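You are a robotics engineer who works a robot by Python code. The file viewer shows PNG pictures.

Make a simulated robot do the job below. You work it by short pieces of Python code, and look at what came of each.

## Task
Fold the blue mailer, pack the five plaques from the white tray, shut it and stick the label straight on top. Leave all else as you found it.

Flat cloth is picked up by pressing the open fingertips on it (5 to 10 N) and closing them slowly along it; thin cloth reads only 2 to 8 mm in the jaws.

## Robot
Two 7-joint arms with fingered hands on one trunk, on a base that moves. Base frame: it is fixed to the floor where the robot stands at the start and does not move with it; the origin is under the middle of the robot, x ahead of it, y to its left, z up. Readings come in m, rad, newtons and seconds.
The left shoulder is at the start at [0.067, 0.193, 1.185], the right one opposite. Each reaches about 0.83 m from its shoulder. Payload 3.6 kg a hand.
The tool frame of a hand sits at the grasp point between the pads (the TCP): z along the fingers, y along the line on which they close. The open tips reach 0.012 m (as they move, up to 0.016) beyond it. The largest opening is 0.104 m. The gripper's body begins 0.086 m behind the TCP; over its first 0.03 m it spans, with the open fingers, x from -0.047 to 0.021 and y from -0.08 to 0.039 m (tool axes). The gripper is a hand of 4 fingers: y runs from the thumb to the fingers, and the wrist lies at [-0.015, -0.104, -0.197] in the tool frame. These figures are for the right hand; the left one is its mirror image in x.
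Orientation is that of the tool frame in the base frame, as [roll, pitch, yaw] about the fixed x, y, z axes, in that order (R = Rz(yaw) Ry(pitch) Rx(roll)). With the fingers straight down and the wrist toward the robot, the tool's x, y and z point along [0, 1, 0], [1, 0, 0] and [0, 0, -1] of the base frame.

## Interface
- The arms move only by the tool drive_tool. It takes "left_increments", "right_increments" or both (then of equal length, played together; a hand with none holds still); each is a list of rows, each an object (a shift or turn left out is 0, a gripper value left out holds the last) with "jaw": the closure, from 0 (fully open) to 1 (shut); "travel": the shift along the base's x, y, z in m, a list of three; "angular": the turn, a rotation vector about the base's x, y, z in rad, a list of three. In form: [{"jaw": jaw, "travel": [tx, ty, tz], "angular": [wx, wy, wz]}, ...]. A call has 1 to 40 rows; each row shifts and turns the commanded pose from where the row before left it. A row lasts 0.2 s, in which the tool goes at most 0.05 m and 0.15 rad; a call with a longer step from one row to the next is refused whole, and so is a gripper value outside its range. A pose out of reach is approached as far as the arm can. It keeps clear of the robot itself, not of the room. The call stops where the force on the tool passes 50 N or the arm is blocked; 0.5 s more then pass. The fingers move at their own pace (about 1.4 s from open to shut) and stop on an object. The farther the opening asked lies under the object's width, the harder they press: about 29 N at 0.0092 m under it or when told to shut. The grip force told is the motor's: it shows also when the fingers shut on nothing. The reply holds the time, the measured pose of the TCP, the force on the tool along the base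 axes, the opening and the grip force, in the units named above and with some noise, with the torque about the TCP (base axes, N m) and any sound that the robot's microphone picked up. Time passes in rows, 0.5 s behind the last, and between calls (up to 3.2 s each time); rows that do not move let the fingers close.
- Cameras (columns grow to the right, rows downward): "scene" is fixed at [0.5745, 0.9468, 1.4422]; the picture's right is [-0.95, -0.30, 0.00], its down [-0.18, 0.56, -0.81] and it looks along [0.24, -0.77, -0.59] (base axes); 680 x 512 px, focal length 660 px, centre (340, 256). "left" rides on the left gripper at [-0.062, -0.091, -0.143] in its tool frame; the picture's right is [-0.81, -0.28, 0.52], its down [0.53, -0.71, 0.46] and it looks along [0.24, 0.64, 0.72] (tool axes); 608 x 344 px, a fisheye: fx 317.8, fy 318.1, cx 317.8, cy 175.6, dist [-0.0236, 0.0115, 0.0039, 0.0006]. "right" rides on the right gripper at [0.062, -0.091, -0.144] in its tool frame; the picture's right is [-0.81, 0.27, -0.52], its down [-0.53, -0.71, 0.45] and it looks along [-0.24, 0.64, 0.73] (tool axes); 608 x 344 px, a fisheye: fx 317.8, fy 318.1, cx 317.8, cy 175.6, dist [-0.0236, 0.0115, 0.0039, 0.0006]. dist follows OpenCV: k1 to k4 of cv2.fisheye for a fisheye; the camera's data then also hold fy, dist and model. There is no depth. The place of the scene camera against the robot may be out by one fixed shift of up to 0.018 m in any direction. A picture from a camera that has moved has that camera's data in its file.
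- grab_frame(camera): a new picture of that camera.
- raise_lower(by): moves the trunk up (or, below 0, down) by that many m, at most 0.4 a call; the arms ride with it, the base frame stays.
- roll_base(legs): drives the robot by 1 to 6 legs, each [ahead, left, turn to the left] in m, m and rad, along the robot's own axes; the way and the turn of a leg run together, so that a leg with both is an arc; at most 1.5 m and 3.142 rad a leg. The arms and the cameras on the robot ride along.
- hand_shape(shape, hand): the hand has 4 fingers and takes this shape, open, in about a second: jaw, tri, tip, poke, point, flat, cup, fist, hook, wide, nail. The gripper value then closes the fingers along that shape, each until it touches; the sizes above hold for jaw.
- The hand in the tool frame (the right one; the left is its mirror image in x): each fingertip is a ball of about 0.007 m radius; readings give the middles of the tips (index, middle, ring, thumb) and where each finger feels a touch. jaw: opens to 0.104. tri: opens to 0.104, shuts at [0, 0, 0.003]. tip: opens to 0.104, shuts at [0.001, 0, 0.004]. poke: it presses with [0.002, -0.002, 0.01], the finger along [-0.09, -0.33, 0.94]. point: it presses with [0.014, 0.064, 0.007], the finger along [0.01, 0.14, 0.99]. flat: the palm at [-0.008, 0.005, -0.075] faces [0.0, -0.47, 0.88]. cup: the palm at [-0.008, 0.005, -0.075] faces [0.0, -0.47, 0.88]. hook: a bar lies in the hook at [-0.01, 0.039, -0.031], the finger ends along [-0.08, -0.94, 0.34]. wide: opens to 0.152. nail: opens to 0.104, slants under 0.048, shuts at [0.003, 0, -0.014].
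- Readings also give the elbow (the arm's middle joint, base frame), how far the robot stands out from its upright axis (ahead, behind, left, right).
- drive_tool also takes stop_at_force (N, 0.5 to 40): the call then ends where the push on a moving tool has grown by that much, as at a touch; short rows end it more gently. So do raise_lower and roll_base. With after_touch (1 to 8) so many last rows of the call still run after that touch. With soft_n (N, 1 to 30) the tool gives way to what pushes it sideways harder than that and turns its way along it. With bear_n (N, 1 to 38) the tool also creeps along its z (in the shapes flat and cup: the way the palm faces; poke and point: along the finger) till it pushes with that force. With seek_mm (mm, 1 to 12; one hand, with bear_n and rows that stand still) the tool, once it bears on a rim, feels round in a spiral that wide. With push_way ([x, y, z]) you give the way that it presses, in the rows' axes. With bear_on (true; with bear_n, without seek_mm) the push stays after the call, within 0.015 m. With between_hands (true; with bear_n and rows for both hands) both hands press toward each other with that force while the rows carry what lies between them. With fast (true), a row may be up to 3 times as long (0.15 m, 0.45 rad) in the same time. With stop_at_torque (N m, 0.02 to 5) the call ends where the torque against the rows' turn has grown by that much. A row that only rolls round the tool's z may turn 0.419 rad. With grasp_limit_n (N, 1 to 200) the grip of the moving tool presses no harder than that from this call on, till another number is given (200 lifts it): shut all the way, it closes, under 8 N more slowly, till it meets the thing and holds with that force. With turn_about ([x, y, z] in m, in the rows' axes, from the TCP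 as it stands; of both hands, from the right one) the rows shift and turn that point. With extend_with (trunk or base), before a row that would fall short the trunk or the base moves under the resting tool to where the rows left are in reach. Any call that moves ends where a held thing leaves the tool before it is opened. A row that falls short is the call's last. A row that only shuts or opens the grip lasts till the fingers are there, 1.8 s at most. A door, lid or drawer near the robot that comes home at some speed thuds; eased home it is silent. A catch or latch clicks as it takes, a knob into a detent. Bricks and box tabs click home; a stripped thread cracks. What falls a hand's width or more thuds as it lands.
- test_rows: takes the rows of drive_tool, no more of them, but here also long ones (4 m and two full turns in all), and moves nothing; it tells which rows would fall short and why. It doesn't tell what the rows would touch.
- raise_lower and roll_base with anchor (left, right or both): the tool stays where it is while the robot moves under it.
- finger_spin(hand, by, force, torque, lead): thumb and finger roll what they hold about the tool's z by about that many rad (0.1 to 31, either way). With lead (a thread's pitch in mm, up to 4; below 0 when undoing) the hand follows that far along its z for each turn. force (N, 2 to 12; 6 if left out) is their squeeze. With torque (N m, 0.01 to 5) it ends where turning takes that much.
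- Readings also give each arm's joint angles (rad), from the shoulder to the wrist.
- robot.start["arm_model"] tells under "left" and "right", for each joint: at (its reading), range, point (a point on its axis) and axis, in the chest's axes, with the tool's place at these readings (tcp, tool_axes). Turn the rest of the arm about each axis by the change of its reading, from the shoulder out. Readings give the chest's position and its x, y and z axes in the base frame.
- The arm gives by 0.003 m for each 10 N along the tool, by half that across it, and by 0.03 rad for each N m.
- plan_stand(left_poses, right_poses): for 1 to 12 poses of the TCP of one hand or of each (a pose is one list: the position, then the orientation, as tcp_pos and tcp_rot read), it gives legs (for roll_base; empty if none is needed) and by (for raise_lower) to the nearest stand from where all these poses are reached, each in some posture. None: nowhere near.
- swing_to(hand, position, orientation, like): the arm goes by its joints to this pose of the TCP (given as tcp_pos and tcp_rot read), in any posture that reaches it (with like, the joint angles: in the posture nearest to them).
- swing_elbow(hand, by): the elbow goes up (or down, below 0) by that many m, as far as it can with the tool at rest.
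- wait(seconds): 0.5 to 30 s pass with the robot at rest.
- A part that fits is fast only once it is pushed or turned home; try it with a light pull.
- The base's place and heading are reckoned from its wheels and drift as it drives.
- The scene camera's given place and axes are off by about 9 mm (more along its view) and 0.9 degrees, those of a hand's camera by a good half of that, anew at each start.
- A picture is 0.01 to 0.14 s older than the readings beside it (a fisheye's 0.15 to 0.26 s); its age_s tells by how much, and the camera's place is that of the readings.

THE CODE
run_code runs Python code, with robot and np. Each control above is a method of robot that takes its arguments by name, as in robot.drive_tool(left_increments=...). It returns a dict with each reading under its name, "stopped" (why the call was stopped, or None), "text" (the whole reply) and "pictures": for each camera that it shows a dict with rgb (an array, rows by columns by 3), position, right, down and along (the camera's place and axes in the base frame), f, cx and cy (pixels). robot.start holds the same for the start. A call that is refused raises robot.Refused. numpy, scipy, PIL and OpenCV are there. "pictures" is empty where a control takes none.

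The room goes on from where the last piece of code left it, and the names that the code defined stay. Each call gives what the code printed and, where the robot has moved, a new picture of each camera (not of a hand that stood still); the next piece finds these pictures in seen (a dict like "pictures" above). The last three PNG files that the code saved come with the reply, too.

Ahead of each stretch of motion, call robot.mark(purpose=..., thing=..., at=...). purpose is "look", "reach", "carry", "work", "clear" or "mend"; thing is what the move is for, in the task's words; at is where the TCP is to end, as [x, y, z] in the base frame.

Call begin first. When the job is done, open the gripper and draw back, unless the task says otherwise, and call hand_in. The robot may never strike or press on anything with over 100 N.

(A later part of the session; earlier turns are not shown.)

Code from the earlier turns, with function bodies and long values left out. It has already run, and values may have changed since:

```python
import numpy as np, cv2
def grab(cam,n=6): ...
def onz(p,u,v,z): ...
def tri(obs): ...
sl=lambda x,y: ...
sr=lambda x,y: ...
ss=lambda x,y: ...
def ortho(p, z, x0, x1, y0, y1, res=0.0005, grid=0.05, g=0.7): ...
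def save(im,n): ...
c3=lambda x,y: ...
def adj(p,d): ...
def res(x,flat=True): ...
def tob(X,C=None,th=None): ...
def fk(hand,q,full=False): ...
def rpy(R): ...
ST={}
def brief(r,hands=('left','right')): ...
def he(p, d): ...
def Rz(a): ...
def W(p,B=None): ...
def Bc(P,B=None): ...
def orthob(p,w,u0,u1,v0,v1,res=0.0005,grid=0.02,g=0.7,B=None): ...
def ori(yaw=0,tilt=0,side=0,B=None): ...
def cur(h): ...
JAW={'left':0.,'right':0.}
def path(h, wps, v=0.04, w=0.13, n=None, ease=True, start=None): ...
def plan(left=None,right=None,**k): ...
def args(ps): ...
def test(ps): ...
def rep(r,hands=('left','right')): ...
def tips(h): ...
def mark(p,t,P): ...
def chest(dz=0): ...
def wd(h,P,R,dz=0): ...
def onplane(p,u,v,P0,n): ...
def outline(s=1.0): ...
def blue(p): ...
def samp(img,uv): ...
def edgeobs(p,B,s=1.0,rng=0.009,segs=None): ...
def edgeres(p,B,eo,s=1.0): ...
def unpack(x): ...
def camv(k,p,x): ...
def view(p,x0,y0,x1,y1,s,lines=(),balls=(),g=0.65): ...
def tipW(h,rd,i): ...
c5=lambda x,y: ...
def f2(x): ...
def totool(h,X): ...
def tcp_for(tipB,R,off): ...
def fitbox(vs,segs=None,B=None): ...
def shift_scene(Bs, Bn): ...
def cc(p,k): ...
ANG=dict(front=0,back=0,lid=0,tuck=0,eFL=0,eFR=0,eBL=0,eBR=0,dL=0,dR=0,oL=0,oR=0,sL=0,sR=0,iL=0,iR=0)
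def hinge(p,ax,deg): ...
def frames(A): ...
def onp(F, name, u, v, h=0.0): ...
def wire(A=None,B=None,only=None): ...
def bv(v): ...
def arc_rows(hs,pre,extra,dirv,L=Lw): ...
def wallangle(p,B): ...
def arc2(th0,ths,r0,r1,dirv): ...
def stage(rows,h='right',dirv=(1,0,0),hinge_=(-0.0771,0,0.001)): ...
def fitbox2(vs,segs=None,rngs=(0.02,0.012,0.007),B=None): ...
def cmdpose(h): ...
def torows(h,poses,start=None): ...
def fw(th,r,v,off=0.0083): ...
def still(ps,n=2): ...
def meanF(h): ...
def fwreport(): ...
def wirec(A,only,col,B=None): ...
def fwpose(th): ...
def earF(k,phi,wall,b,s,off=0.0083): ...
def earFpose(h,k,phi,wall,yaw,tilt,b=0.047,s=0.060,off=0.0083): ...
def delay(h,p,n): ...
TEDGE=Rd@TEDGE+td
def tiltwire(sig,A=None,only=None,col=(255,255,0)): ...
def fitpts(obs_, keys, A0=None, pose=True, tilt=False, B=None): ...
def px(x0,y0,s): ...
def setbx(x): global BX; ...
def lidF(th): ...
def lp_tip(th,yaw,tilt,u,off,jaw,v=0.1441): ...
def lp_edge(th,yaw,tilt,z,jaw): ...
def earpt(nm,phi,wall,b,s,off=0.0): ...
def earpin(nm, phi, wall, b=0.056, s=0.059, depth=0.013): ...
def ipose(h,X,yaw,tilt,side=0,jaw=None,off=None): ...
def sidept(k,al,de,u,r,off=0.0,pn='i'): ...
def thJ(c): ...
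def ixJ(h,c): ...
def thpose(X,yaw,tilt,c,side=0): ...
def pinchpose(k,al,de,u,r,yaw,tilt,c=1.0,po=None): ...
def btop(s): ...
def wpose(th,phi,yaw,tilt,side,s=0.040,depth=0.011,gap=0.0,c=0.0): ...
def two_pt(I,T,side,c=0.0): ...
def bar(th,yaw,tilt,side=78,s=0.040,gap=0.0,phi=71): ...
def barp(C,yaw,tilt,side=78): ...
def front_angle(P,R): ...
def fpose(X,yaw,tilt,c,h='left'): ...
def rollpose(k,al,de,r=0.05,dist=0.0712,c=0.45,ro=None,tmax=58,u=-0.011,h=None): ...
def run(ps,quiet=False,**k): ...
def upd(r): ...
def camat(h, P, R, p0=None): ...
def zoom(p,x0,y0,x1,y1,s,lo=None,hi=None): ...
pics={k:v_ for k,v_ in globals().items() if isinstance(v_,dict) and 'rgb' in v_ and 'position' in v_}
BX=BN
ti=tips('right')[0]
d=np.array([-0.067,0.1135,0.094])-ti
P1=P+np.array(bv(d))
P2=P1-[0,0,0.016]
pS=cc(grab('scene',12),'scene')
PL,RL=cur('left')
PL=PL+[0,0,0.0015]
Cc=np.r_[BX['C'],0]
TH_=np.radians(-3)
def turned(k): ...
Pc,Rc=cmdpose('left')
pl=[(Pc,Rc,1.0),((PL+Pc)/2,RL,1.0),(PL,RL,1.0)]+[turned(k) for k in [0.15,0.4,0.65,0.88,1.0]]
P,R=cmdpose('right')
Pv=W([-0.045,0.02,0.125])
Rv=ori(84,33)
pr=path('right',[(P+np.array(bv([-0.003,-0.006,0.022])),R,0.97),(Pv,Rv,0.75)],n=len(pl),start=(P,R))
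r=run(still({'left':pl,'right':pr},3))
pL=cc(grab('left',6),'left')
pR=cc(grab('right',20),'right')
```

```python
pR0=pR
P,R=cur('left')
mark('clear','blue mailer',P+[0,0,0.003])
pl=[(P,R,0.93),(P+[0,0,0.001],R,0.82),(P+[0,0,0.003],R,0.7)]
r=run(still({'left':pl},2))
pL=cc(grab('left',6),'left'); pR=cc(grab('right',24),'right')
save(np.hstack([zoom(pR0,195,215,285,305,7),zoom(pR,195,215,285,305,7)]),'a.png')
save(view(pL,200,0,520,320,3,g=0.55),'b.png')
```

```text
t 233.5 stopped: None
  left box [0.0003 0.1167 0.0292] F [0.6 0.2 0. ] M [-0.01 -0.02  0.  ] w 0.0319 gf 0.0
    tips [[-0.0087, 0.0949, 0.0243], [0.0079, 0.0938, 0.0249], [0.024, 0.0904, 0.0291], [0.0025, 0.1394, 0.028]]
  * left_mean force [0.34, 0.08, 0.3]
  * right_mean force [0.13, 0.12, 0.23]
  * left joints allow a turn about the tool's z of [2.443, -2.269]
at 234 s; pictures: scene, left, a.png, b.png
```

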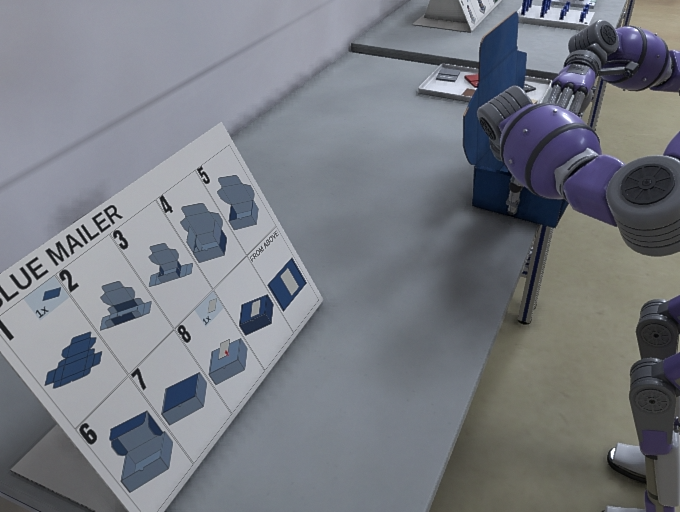

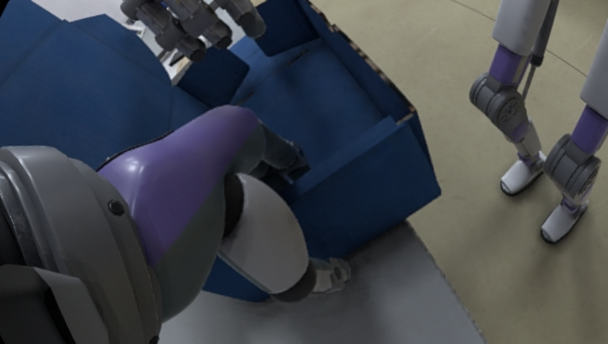

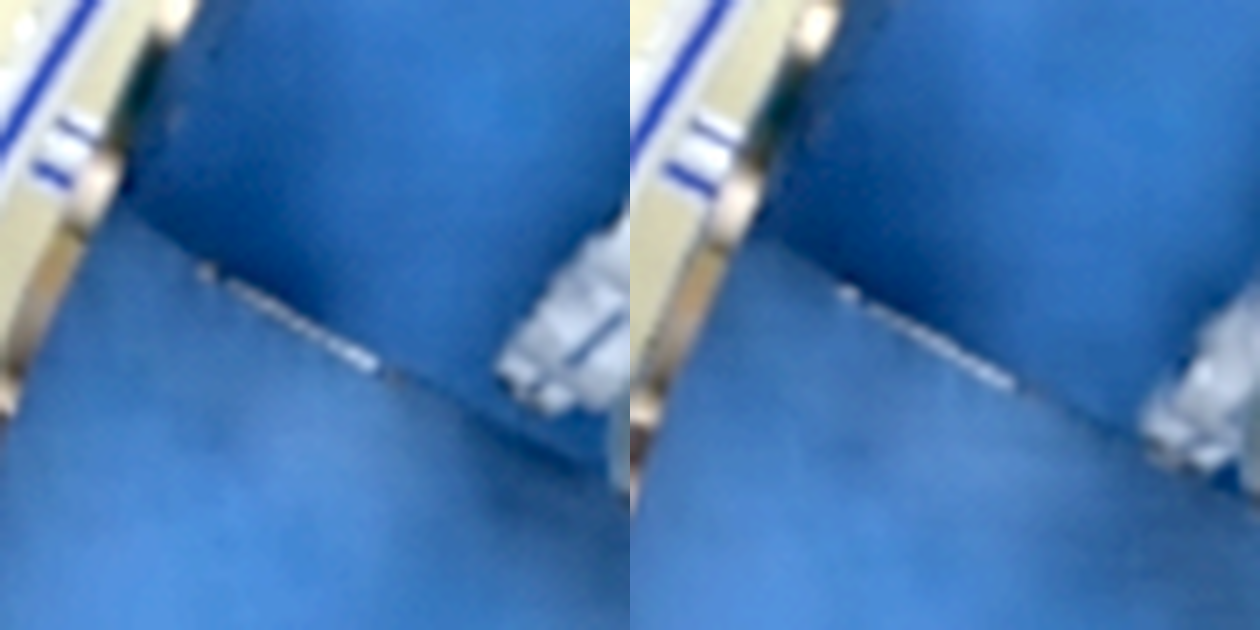

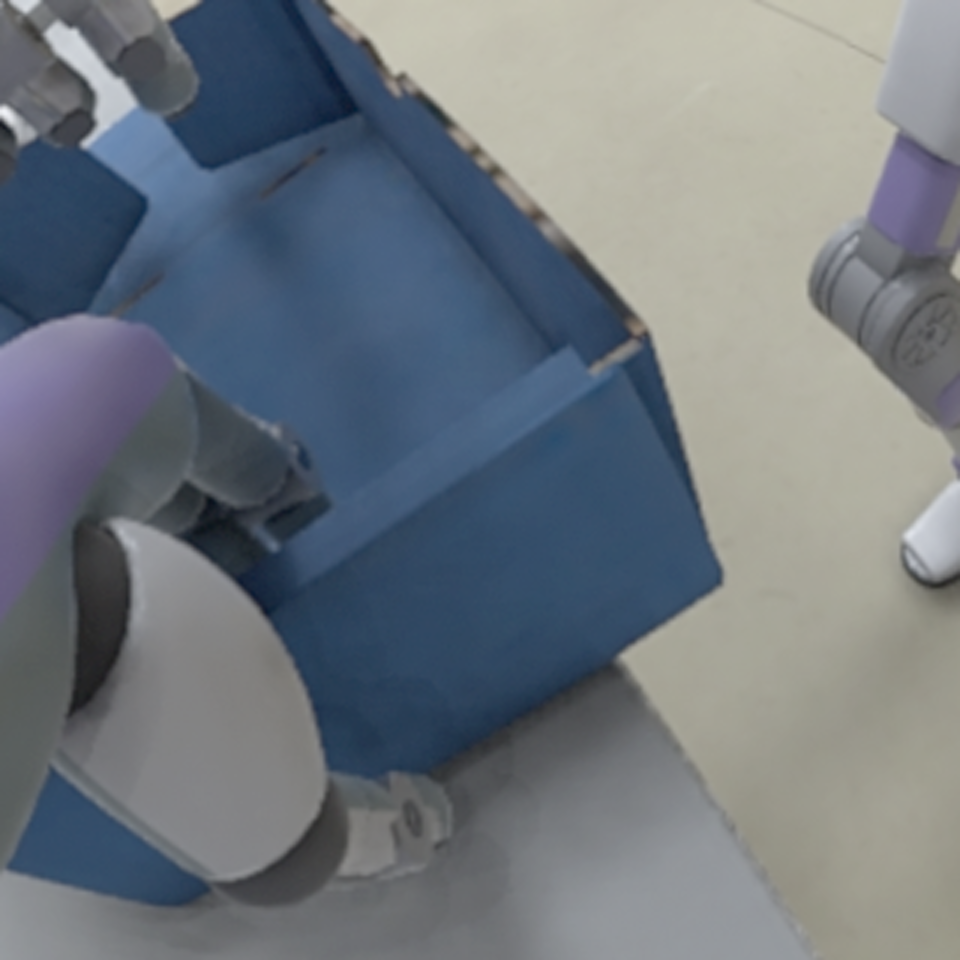

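```python
from scipy.ndimage import map_coordinates
def prof(p,a,b,n=5):
    a=np.array(a,float);b=np.array(b,float);t=(b-a)/np.linalg.norm(b-a);nn=np.array([-t[1],t[0]])
    ss=np.linspace(-0.45,1.45,96); ds=np.arange(-n,n+.01,0.125)
    G=a+ss[None,:,None]*(b-a)+ds[:,None,None]*nn
    im=np.stack([map_coordinates(p['rgb'][...,c].astype(float),[G[...,1],G[...,0]],order=3) for c in range(3)],-1)
    lin=(im/255)**2.2; m=(ss>0.15)&(ss<0.85); pr_=lin[:,m].mean(1)
    bg=(pr_[:8].mean(0)+pr_[-8:].mean(0))/2
    print('len px',np.linalg.norm(b-a).round(1),'bg',bg.round(4),'red integral/bg blue',(((pr_[:,0]-bg[0]).sum()*0.125)/bg[2]).round(3))
    return cv2.resize(np.clip((im/im[:,10:86].max())**0.8*255,0,255).astype(np.uint8),None,fx=12,fy=4,interpolation=cv2.INTER_CUBIC)
f16=px(205,255,16); f7=px(195,215,7)
A_=prof(pics['pR'],f16(340,380),f16(715,555)); B_=prof(pR0,f7(225,282),f7(378,367)); C_=prof(pR,f7(235,302),f7(385,388))
save(np.vstack([A_,B_,C_]),'a.png')
for p in (pics['pR'],pR0,pR):
    d=p['position']-W([-0.041,0.112,0.002]); print(np.linalg.norm(d),np.degrees(np.arctan2(Bc(p['position'])[2],0.112-Bc(p['position'])[1])))
r=robot.grab_frame(camera='scene'); print(r.keys(), r.get('text'))
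```

```text
len px 25.9 bg [0.0011 0.0051 0.0177] red integral/bg blue 1.13
len px 25.0 bg [0.0016 0.0063 0.0212] red integral/bg blue 0.652
len px 24.7 bg [0.0015 0.0062 0.0209] red integral/bg blue 0.825
0.3102027383305279 37.626596675069706
0.31490403937237327 39.485807666950535
0.31489010953465146 39.434251189776084
dict_keys(['stopped', 'text', 'taken', 'pictures']) taken
at 234 s; pictures: a.png
```

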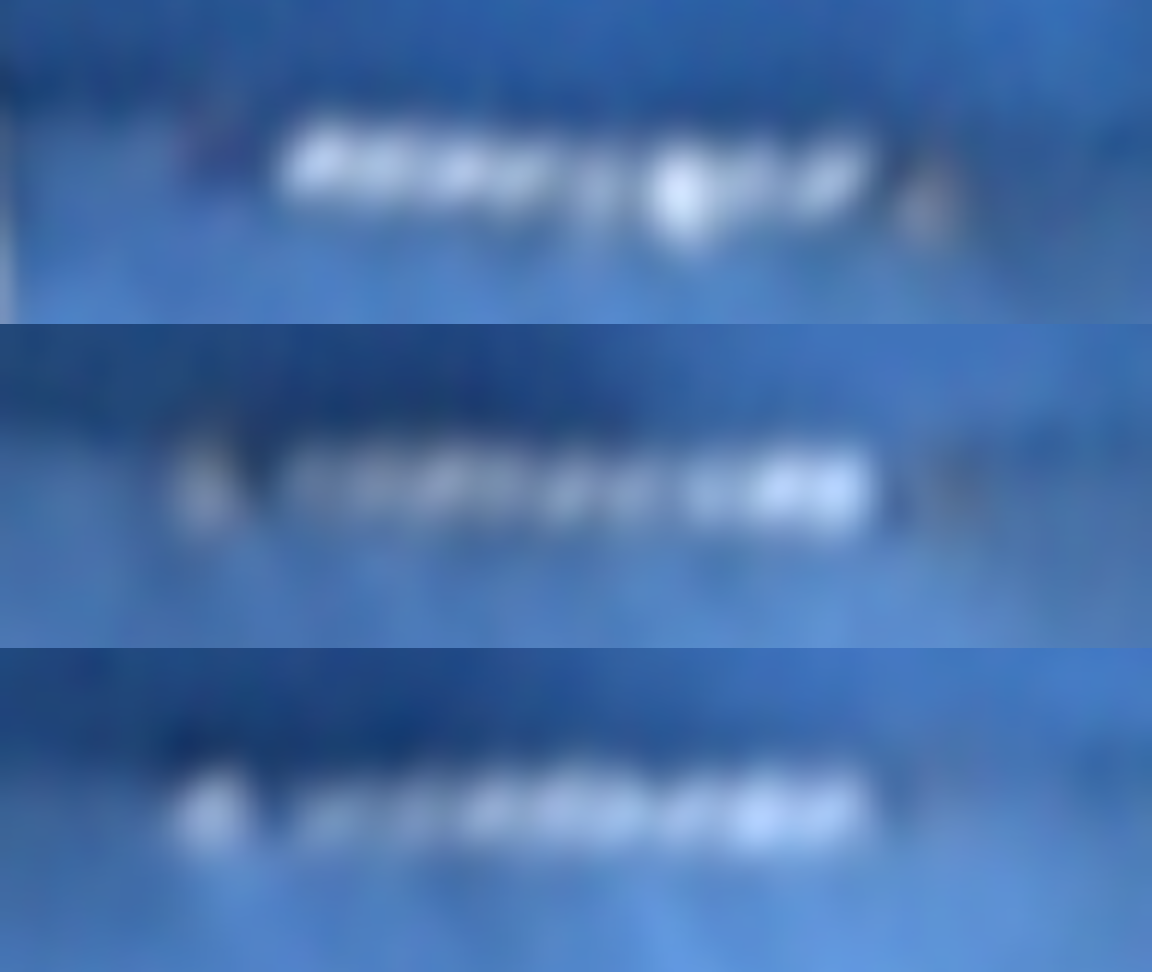

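```python
f3=px(200,0,3)
ob=[(pL,'oL',(-0.0785,0.12),f3(722,580)),(pL,'oL',(-0.0785,0.2005),f3(617,368)),(pL,'sL',(-0.075,0.2075),f3(570,346)),(pL,'front',(-0.157,0.1175),f3(646,335)),(pL,'oL',(0.0785,0.12),f3(175,905)),
    (pL,'base',(-0.056,-0.113),f3(326,151)),(pL,'base',(-0.026,-0.113),f3(262,198)),(pL,'base',(0.026,-0.113),f3(162,277)),(pL,'front',(-0.157,0.011),f3(404,77)),
    (pL,'eFR',(-0.0835,-0.1905),f3(203,166)),(pL,'eBR',(0.0835,-0.1905),f3(147,203))]
x=fitpts(ob,['oL','front','eFR','eBR'])
setbx(x); ANG.update(front=x[5],eFR=x[6],eBR=x[7])
save(view(pL,140,0,460,200,4,lines=wire(only=['base','front','eFR','eBR','back','oR','iR']),g=0.55),'a.png')
pS=cc(grab('scene',8),'scene')
save(view(pS,420,0,640,240,4,lines=wire()),'b.png')
e=Bc(TEDGE); dv=Rz(np.radians(-7.2)-BX['th'])@[0,1,0]
for v_ in (0.12,0,-0.2,-0.27): print(v_, e[0]+dv[0]/dv[1]*(v_-e[1]))
```

```text
du dv [-0.0086 -0.0002] yaw -6.03 tilt 0.00 {'oL': 89.3, 'front': 84.2, 'eFR': 65.0, 'eBR': 55.6} res [0.2, 0.2, -0.9, -1.0, 1.0, 1.2, -0.6, -1.5, -1.3, -0.1, 1.4, 2.2, 2.1, 1.8, 1.2, 2.2, -0.7, -1.1, 0.8, 0.2, -0.0, -0.3]
{'C': array([ 0.5478, -0.2395]), 'th': np.float64(-0.21784882333265726)} -12.481818148852355
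0.12 -0.052470564748098636
0 -0.041376907881095056
-0.2 -0.02288747976942242
-0.27 -0.016416179930336998
at 234 s; pictures: a.png, b.png
```

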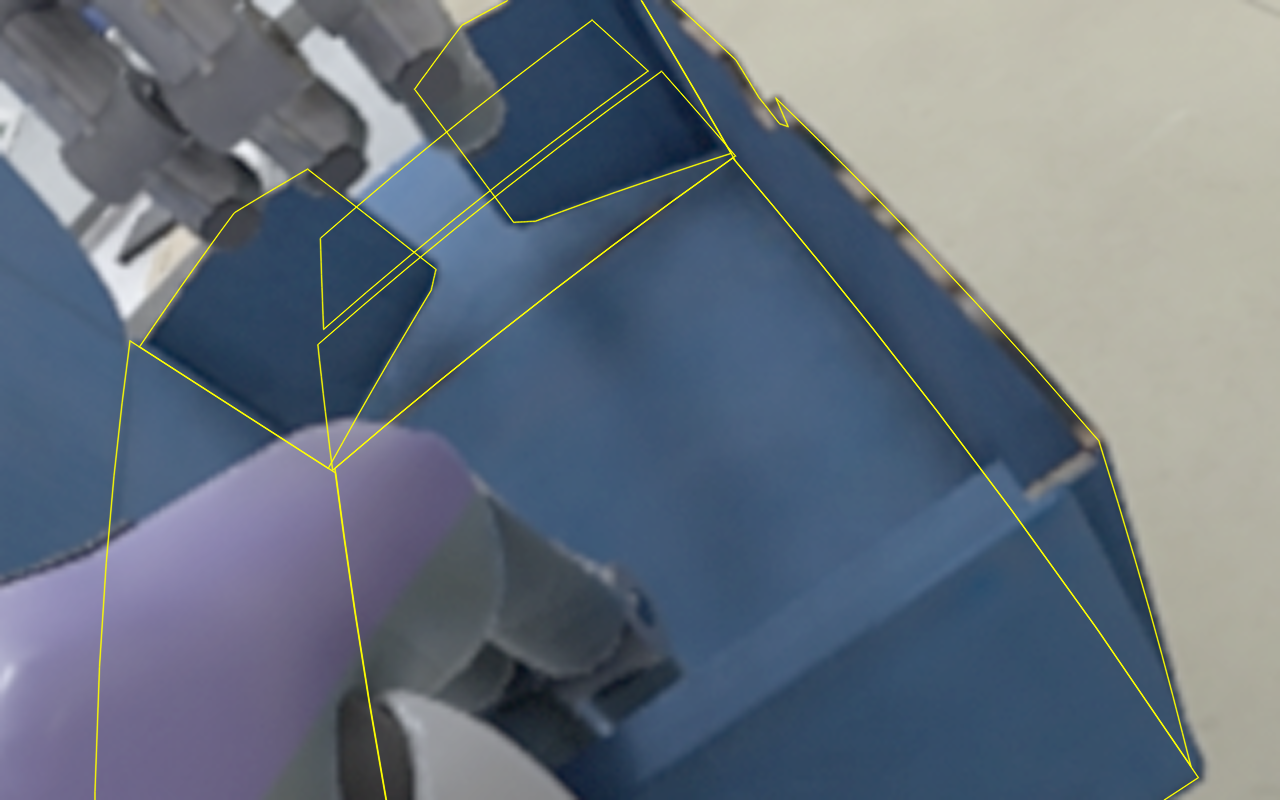

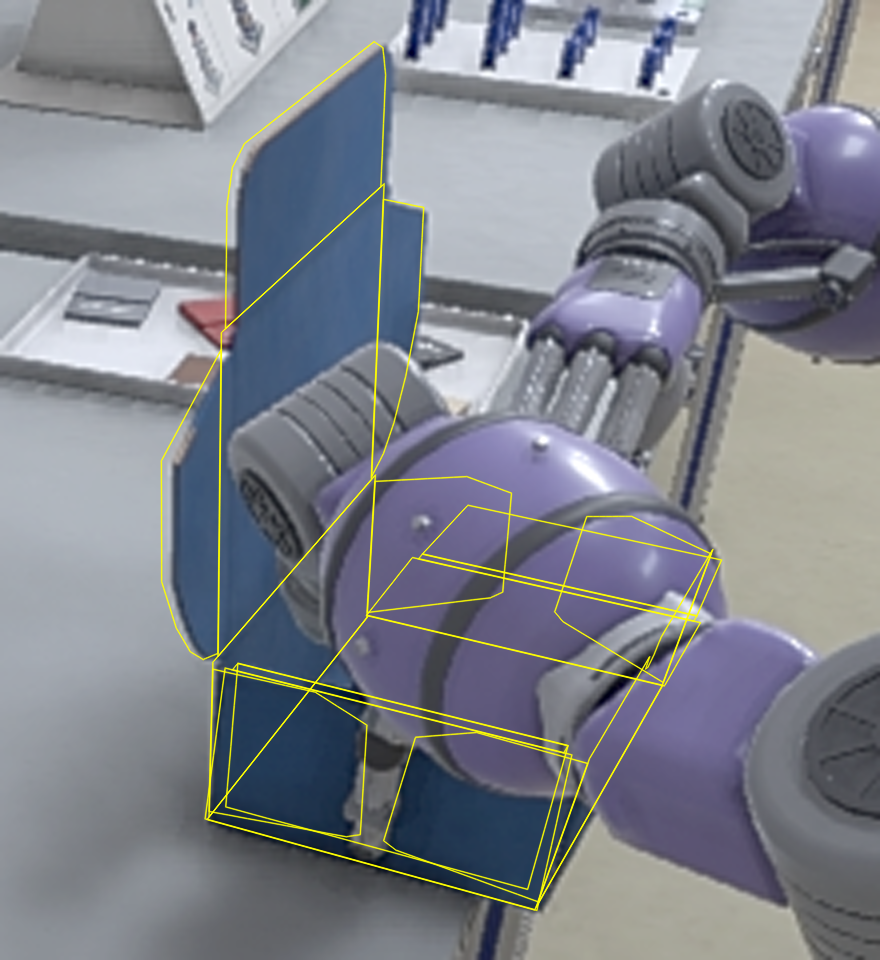

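```python
print(ST['right_fingertips'])
cw=lambda c:1-0.104/0.152*(1-c)
def WJ(w): return [(P,R,cw(j)) for P,R,j in w]
U0=-0.043
wR=WJ([(W([-0.055,-0.10,0.135]),ori(86,36),0.5),(W([-0.055,-0.25,0.095]),ori(86,40),0.3),thpose([U0,-0.314,0.005],86,43,0.25),thpose([U0,-0.300,-0.018],85,42,0.42)])
PL,RL=cur('left')
UL=-0.0095
wL=[(PL+[0,0,0.05],RL,0.7),(W([0.0,0.10,0.108]),ori(-90,2),0.62),(W([-0.006,-0.02,0.118]),ori(-90,5),0.5),thpose([UL,-0.098,0.09],-90,7,0.42)]
ps=plan(left=wL,right=wR,v=0.034)
for a,b in zip(ps['left'],ps['right']): print(Bc(a[0]).round(3),round(wd('left',*a[:2]),3),Bc(b[0]).round(3),round(wd('right',*b[:2]),3))
t=test(ps)
P,R,j=wL[-1]; print([Bc(P+R@np.array([x_,0.059-0.052*j,0.003])).round(4) for x_ in(-0.006,0.011,0.028)])
for nm in('eFR','eBR'):
    print(nm,[earpt(nm,ANG[nm],84.2,b,0.073).round(4) for b in(0.006,0.03,0.062)])
```

```text
[[0.0057, 0.0266, 0.0033], [-0.0116, 0.0264, 0.0039], [-0.028, 0.0266, -0.0004], [0.0005, -0.0274, 0.0032]]
[-0.003  0.117  0.045] 0.399 [-0.043 -0.001  0.126] 0.33
[-0.003  0.117  0.074] 0.388 [-0.048 -0.035  0.132] 0.32
[-0.001  0.107  0.102] 0.381 [-0.052 -0.068  0.134] 0.317
[0.001 0.086 0.111] 0.379 [-0.055 -0.1    0.135] 0.319
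[0.    0.059 0.115] 0.376 [-0.057 -0.135  0.133] 0.331
[-0.002  0.027  0.117] 0.373 [-0.058 -0.171  0.126] 0.349
[-0.005 -0.005  0.118] 0.373 [-0.059 -0.205  0.116] 0.373
[-0.007 -0.035  0.118] 0.376 [-0.057 -0.235  0.104] 0.398
[-0.008 -0.064  0.115] 0.382 [-0.053 -0.258  0.088] 0.425
[-0.008 -0.093  0.109] 0.391 [-0.044 -0.277  0.058] 0.463
[-0.009 -0.121  0.101] 0.402 [-0.04  -0.28   0.026] 0.486
[-0.01  -0.136  0.097] 0.409 [-0.041 -0.273  0.009] 0.49
{'left': 12, 'right': 12} every row is in reach
left fingertips at the last pose, as now bent (base frame): [[0.498, -0.389, 0.876], [0.515, -0.393, 0.876], [0.53, -0.397, 0.88], [0.514, -0.347, 0.873]]
right fingertips at the last pose, as now bent (base frame): [[0.452, -0.475, 0.807], [0.469, -0.48, 0.807], [0.484, -0.487, 0.81], [0.446, -0.515, 0.772]]
[array([-0.0155, -0.1728,  0.0987]), array([ 0.0015, -0.1728,  0.0987]), array([ 0.0185, -0.1728,  0.0987])]
eFR [array([-0.0122, -0.1476,  0.0134]), array([-0.0146, -0.1476,  0.0371]), array([-0.0178, -0.1476,  0.0688])]
eBR [array([ 0.0181, -0.1579,  0.0128]), array([ 0.0205, -0.1579,  0.0365]), array([ 0.0237, -0.1579,  0.0682])]
at 234 s; pictures: scene
```

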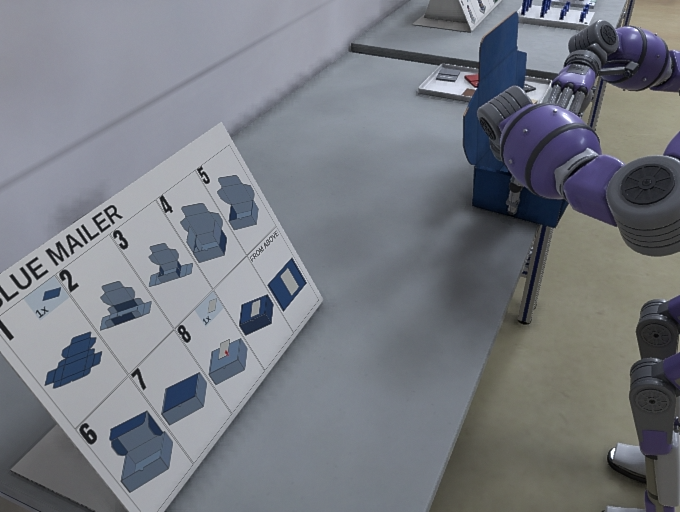

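```python
mark('reach','blue mailer: right ears and right side wall',wL[-1][0])
r=run(still(ps,1))
pL=cc(grab('left',8),'left'); pR=cc(grab('right',8),'right')
def balls(*hs): return [cur(h)[0]+cur(h)[1]@np.array(t) for h in hs for t in ST[h+'_fingertips']]
save(view(pL,200,60,520,344,3,lines=wire(only=['base','front','eFR','eBR','oR','iR']),balls=balls('left','right'),g=0.55),'a.png')
save(view(pR,100,60,420,344,3,lines=wire(only=['base','front','eFR','eBR','oR','iR']),balls=balls('left','right'),g=0.55),'b.png')
```

```text
t 236.6 stopped: None
  left box [-0.01   -0.1358  0.095 ] F [ 0.9 -0.3 -0.2] M [-0.    0.01 -0.01] w 0.0581 gf 0.1
    tips [[-0.0158, -0.1736, 0.0955], [0.0003, -0.1731, 0.0962], [0.0183, -0.1735, 0.0998], [-0.0089, -0.0982, 0.0877]]
  right box [-0.0391 -0.2734  0.0074] F [ 0.2 -0.8  0. ] M [ 0.03  0.02 -0.01] w 0.0573 gf 0.1
    tips [[-0.0417, -0.2429, 0.0299], [-0.0259, -0.245, 0.0289], [-0.0086, -0.2486, 0.0329], [-0.042, -0.2975, -0.0186]]
  * left joints allow a turn about the tool's z of [2.793, -2.094]
  * right joints allow a turn about the tool's z of [2.793, -1.571]
at 237 s; pictures: scene, right, left, a.png, b.png
```

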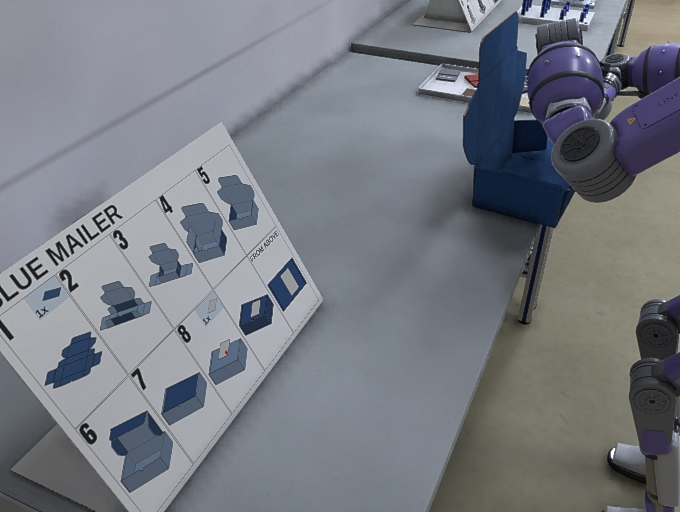

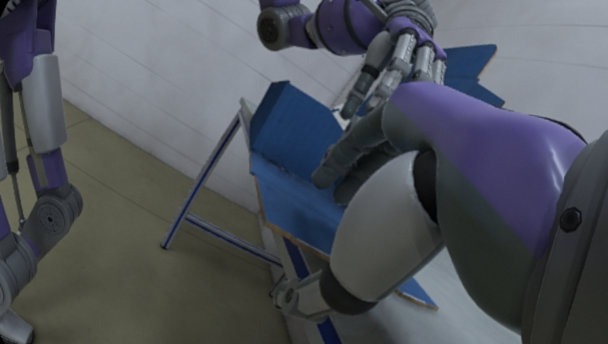

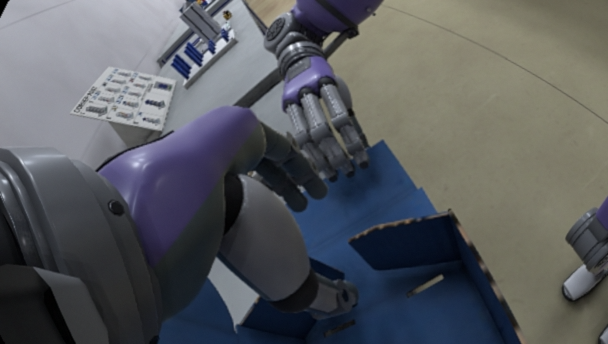

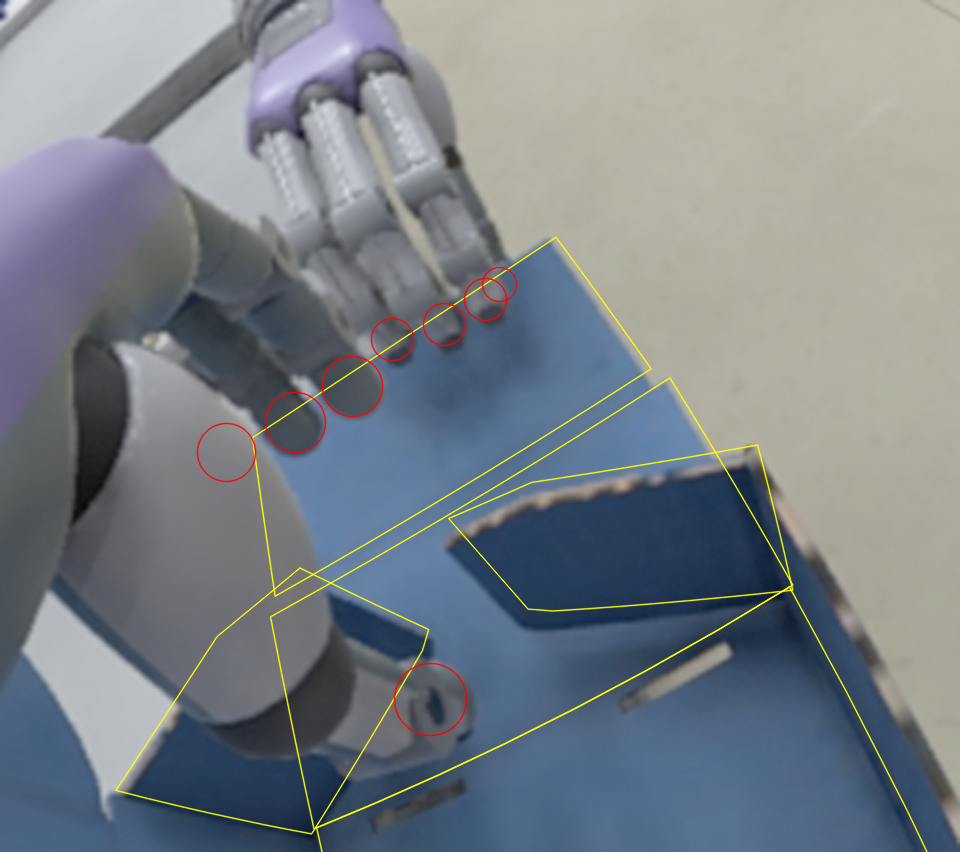

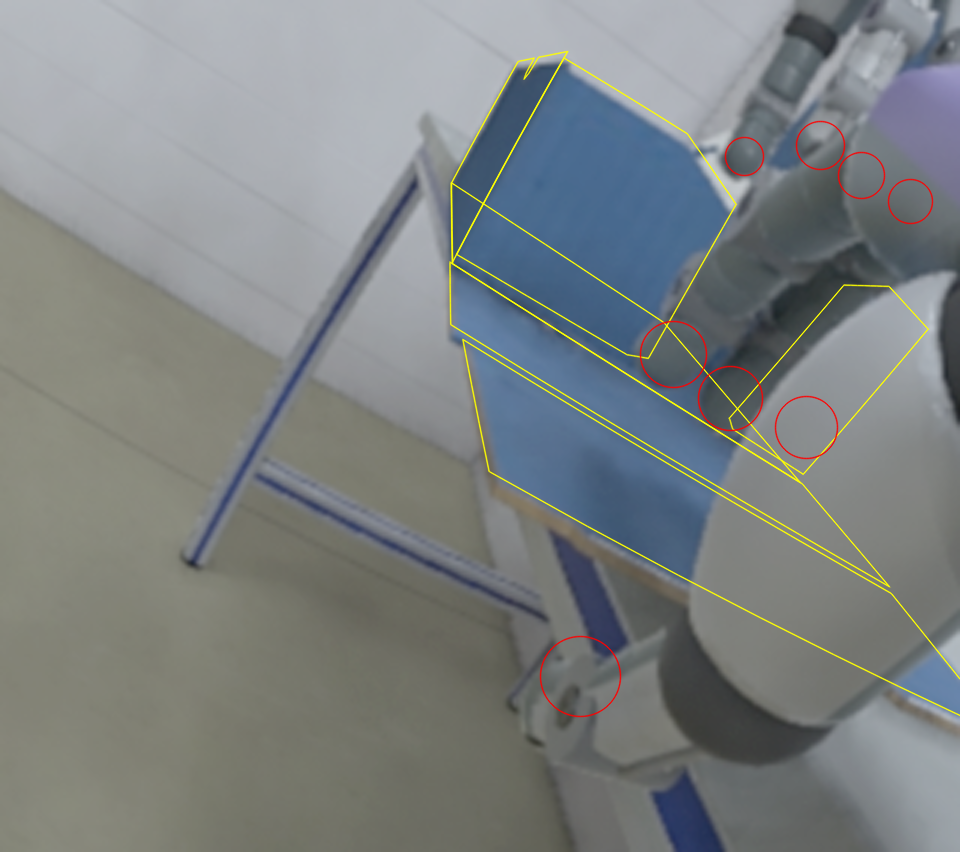

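```python
f3=px(200,60,3); g3=px(100,60,3)
ob=[(pL,'base',(-0.056,-0.1135),f3(731,648)),(pL,'base',(-0.026,-0.1135),f3(622,706)),(pL,'base',(0.026,-0.1135),f3(464,787)),(pL,'base',(0.056,-0.1135),f3(373,826)),
    (pL,'eFR',(-0.1395,-0.1905),f3(447,541)),(pL,'eFR',(-0.0835,-0.1905),f3(523,625)),(pL,'front',(-0.157,-0.1175),f3(757,452)),(pL,'eBR',(0.0835,-0.1905),f3(432,648)),(pL,'iR',(-0.0715,-0.283),f3(553,238)),(pL,'oR',(-0.0785,-0.2005),f3(668,381))]
x=fitpts(ob,['front','eFR','eBR'])
Bt={'C':W([x[0],x[1],0])[:2],'th':BX['th']+np.radians(x[2])}
A=dict(ANG,front=x[4],eFR=x[5],eBR=x[6]); F=frames(A)
for nm,sg in(('eFR',-1),('eBR',1)): print(nm,[Bc(W(onp(F,nm,sg*b,-0.1905),Bt)).round(4) for b in(0.0835,0.11,0.1395)])
```

```text
du dv [0.002  0.0008] yaw -0.25 tilt 0.00 {'front': 83.9, 'eFR': 68.2, 'eBR': 59.8} res [-1.5, 2.3, 1.8, 1.0, -0.4, 0.7, 0.8, 0.2, -1.2, -0.7, 0.1, 0.7, -1.0, -2.0, 1.6, -2.1, 0.8, 0.7, 0.1, 0.5]
eFR [array([-0.0093, -0.143 ,  0.0139]), array([-0.0121, -0.143 ,  0.0401]), array([-0.0152, -0.1429,  0.0693])]
eBR [array([ 0.0166, -0.1527,  0.013 ]), array([ 0.0192, -0.1527,  0.0392]), array([ 0.0221, -0.1527,  0.0684])]
at 237 s; pictures: none, as the robot has not moved
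```

```python
setbx(x); ANG.update(front=84,eFR=68,eBR=60)
UL=-0.009
wL=[thpose([UL,-0.097,0.05],-90,7,0.42),thpose([UL,-0.097,0.012],-90,7,0.42)]
wR=WJ([thpose([U0,-0.271,-0.017],85,42,0.42)])
ps=plan(left=wL,right=wR,v=0.022)
mark('work','blue mailer: right ears',wL[-1][0])
r=run(ps,quiet=True)
P,R=cur('left')
r=run({'left':[(P,R,0.42)]*3},bear_n=6); rep(r,['right'])
pL=cc(grab('left',6),'left')
save(view(pL,200,60,520,344,3,lines=wire(only=['base','front','eFR','eBR','oR','iR']),balls=balls('left'),g=0.55),'a.png')
```

```text
{'C': array([ 0.5499, -0.2392]), 'th': np.float64(-0.22213548901447422)} -12.727426000604035
t 239.1 stopped: None
  left box [-0.0083 -0.1351  0.0184] F [-0.3  0.2  8.3] M [0.39 0.04 0.03] w 0.06 gf 0.1
    tips [[-0.0138, -0.173, 0.0189], [0.0023, -0.1724, 0.0195], [0.0203, -0.1726, 0.023], [-0.0074, -0.0975, 0.0111]]
  * left_mean force [0.02, 0.38, 4.61]
  * left_touch [None, None, None, [-0.0036, -0.0418, 0.0104]]
  * right_mean force [0.0, -0.53, 0.03]
  * left joints allow a turn about the tool's z of [2.793, -2.269]
t 239.1 stopped: None
  right box [-0.0421 -0.2446  0.012 ] F [ 0.5 -0.4  0. ] M [-0.01 -0.    0.02] w 0.0604 gf 0.1
    tips [[-0.0457, -0.213, 0.0351], [-0.0279, -0.2153, 0.0341], [-0.0117, -0.2196, 0.0375], [-0.0439, -0.2709, -0.0158]]
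  * left_mean force [0.02, 0.38, 4.61]
  * left_touch [None, None, None, [-0.0036, -0.0418, 0.0104]]
  * right_mean force [0.0, -0.53, 0.03]
  * left joints allow a turn about the tool's z of [2.793, -2.269]
at 239 s; pictures: scene, right, left, a.png
```

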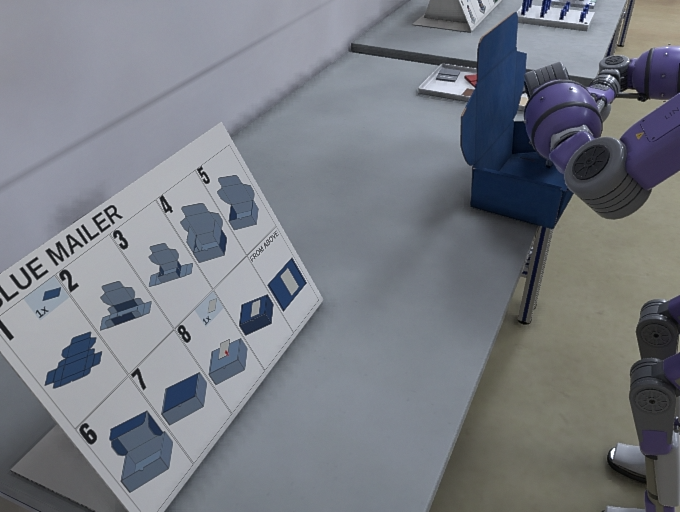

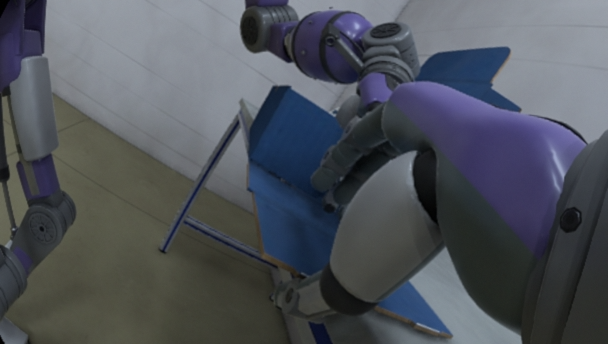

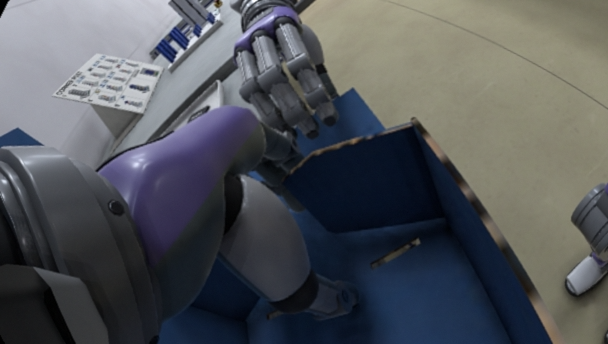

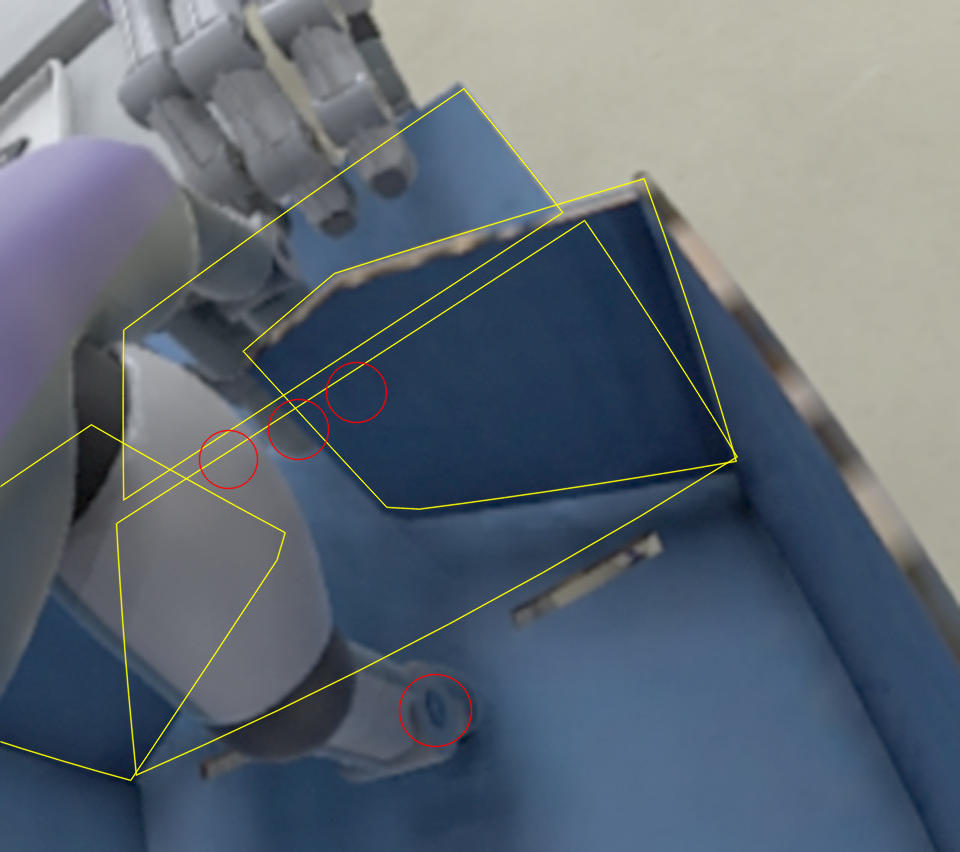

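```python
t0=tips('left')[3]; t0[2]-=0.001
wL=[thpose([UL+0.001*k,t0[1],t0[2]],-90,7+11*k,0.42+0.44*k) for k in (0.25,0.5,0.75,1.0)]
ps=still({'left':path('left',wL,n=7,start=cmdpose('left'))},2)
r=run(ps,bear_n=6,bear_on=True,grasp_limit_n=10)
pL=cc(grab('left',6),'left'); pR=cc(grab('right',6),'right')
A=dict(ANG,eFR=88,eBR=88)
save(view(pL,200,60,520,344,3,lines=wire(A,only=['base','front','eFR','eBR']),balls=balls('left'),g=0.55),'a.png')
save(view(pR,180,60,460,344,3,lines=wire(A,only=['eFR','eBR']),balls=balls('left'),g=0.55),'b.png')
```

```text
t 241.4 stopped: None
  left box [-0.0082 -0.112   0.0112] F [-0.1  0.5  5.3] M [0.15 0.02 0.02] w 0.0157 gf 8.5
    tips [[-0.0144, -0.123, 0.0115], [0.0028, -0.1251, 0.012], [0.02, -0.1253, 0.0158], [-0.0087, -0.1073, 0.01]]
  * left_mean force [0.11, 1.22, 4.13]
  * left_still pressing with 6
  * left_touch [[-0.0103, 0.0219, -0.0531], None, None, [-0.0028, -0.0042, 0.0053]]
  * right_mean force [-0.01, -0.19, -0.07]
  * left joints allow a turn about the tool's z of [2.793, -1.92]
at 242 s; pictures: scene, left, a.png, b.png
```

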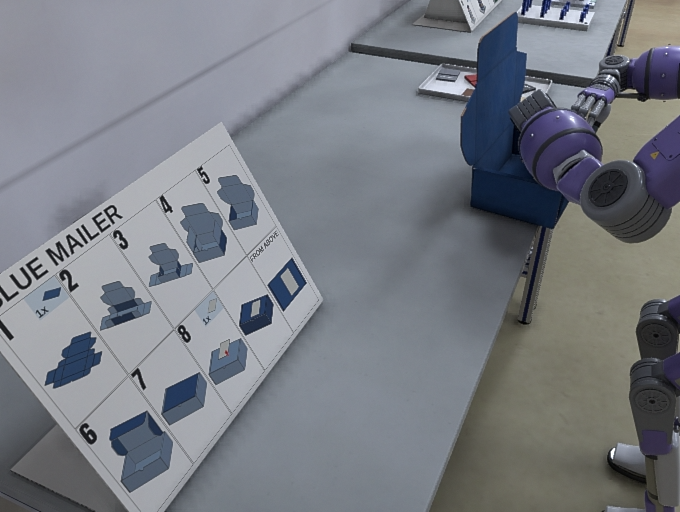

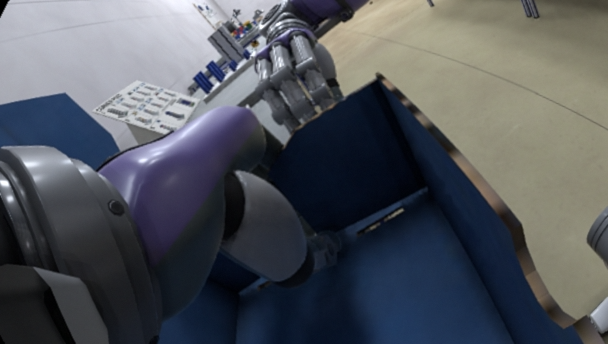

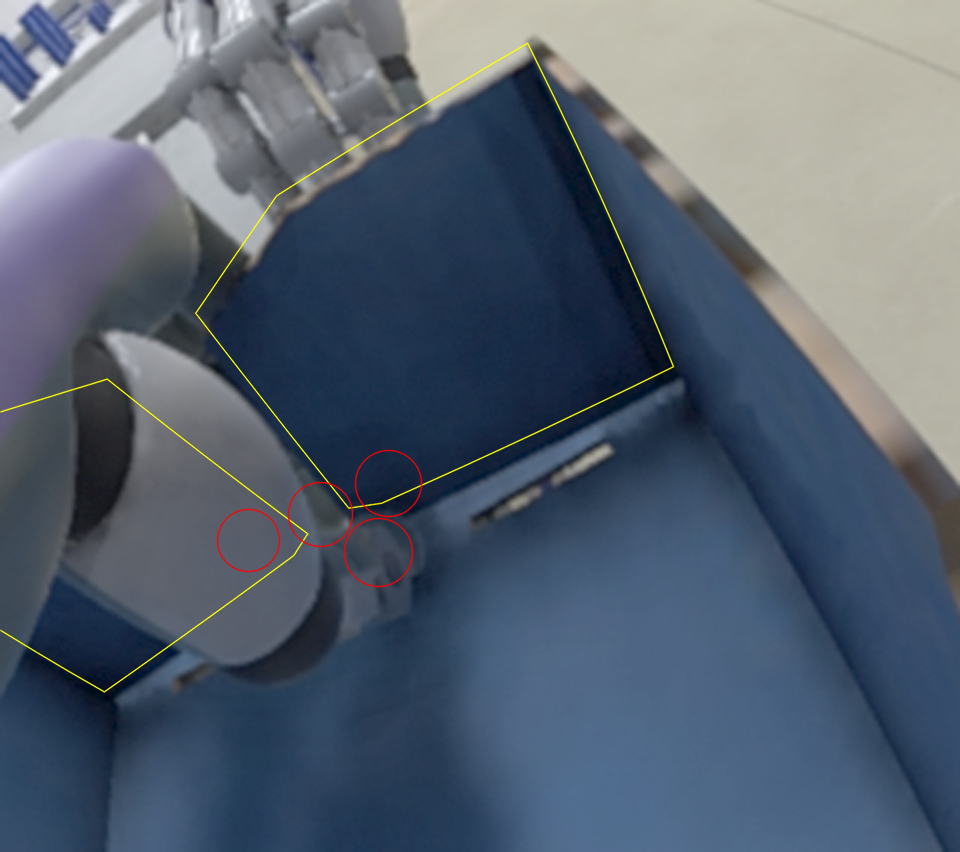

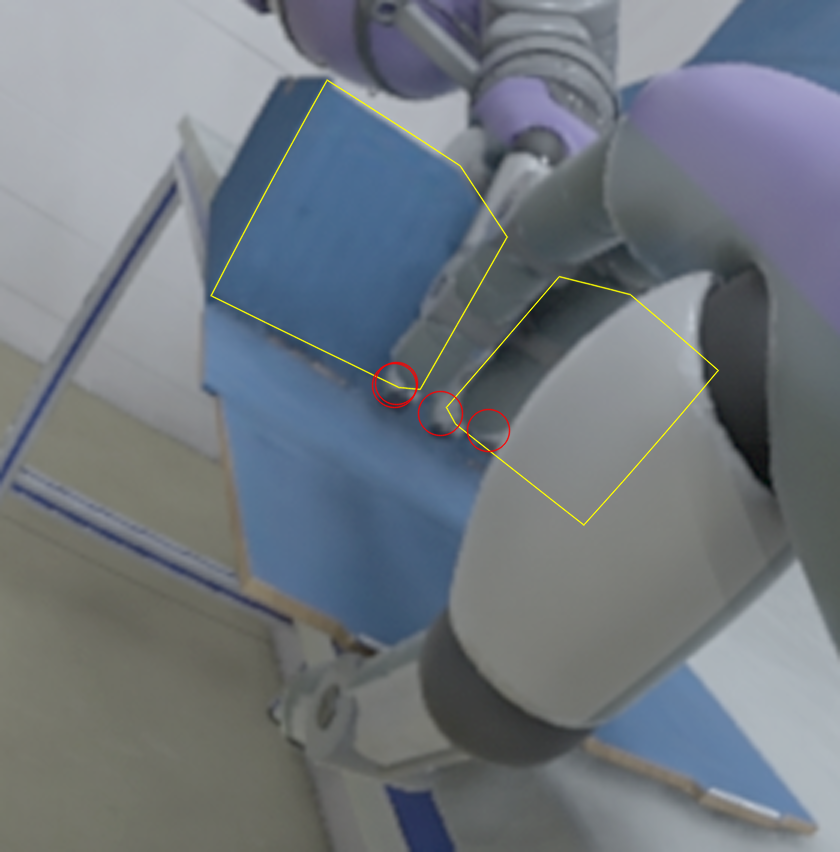

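```python
BX={'C':W([0,0.0012,0])[:2],'th':BX['th']}; ANG.update(eFR=89,eBR=89)
U0=-0.042
wI=[thpose(sidept('R',a,d,U0,0.061,o),y,t,c) for a,d,y,t,c,o in[(6,5,86,42,0.42,0.011),(16,8,87,41,0.46,0.010),(28,9,89,38,0.55,0.009),(40,9,90,35,0.67,0.0085),(50,9,90,31,0.8,0.008)]]
pr=path('right',WJ(wI),v=0.015); n=len(pr)
Pp,Rp,_=pinchpose('R',50,9,U0,0.061,90,31,po=np.array([0,-0.003,0.0025]))
pr+=[((pr[-1][0]+Pp)/2,Rp,cw(0.92)),(Pp,Rp,1.0),(Pp,Rp,1.0)]
PL,RL=cmdpose('left')
ups=np.interp(np.arange(len(pr)),[n*0.5,n-1],[0,0.012])
pl=[(PL+[0,0,u_],RL,JAW['left']) for u_ in ups]
print(n,ups.round(4),[Bc(p[0]).round(3).tolist() for p in pr])
mark('work','blue mailer: right side wall',Pp)
t=test({'left':pl,'right':pr})
if 'every row' in t:
    r=run({'left':pl,'right':pr},grasp_limit_n=14)
    pL=cc(grab('left',6),'left'); pR=cc(grab('right',6),'right'); pS=cc(grab('scene',6),'scene')
    A=dict(ANG,oR=50,sR=4.5,iR=4.5)
    save(view(pL,200,0,520,344,3,lines=wire(A,only=['base','front','eFR','eBR','oR','iR']),g=0.55),'a.png')
    save(view(pR,120,60,460,344,3,lines=wire(A,only=['eFR','oR','iR']),balls=balls('right'),g=0.55),'b.png')
```

```text
10 [0.    0.    0.    0.    0.    0.    0.003 0.006 0.009 0.012 0.012 0.012 0.012] [[-0.041, -0.244, 0.019], [-0.04, -0.242, 0.033], [-0.04, -0.24, 0.047], [-0.04, -0.238, 0.061], [-0.041, -0.234, 0.075], [-0.041, -0.229, 0.088], [-0.042, -0.222, 0.101], [-0.042, -0.214, 0.112], [-0.042, -0.204, 0.123], [-0.042, -0.198, 0.127], [-0.042, -0.202, 0.125], [-0.042, -0.205, 0.124], [-0.042, -0.205, 0.124]]
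{'left': 13, 'right': 13} every row is in reach
left fingertips at the last pose, as now bent (base frame): [[0.509, -0.356, 0.803], [0.525, -0.362, 0.804], [0.542, -0.365, 0.807], [0.517, -0.343, 0.801]]
right fingertips at the last pose, as now bent (base frame): [[0.468, -0.394, 0.923], [0.485, -0.398, 0.922], [0.501, -0.403, 0.926], [0.46, -0.459, 0.885]]
t 244.4 stopped: stopped in row 12 (left hand): the held thing left the tool; the commanded pose is now the measured one
  left box [-0.0089 -0.1136  0.0207] F [-0.8  1.7  1. ] M [-0.02 -0.02 -0.02] w 0.0144 gf 0.0
    tips [[-0.0151, -0.129, 0.0217], [0.002, -0.1283, 0.0215], [0.0189, -0.1281, 0.0247], [-0.0095, -0.1008, 0.0123]]
  right box [-0.0401 -0.1992  0.1287] F [-0.7 -1.6 -0.5] M [0.   0.04 0.01] w 0.0244 gf 13.3
    tips [[-0.0457, -0.1891, 0.1326], [-0.0295, -0.1849, 0.1347], [-0.0116, -0.1851, 0.136], [-0.0412, -0.21, 0.1226]]
  * left_touch [[-0.0082, 0.0145, 0.0123], [0.0111, 0.0324, 0.0009], None, None]
  * right_touch [None, None, None, [0.0016, -0.0046, 0.0012]]
  * left joints allow a turn about the tool's z of [2.793, -1.92]
  * right joints allow a turn about the tool's z of [1.222, -2.443]
  * stopped in row 12 (left hand) the held thing left the tool; the commanded pose is now the measured one
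at 245 s; pictures: scene, right, left, a.png, b.png
```

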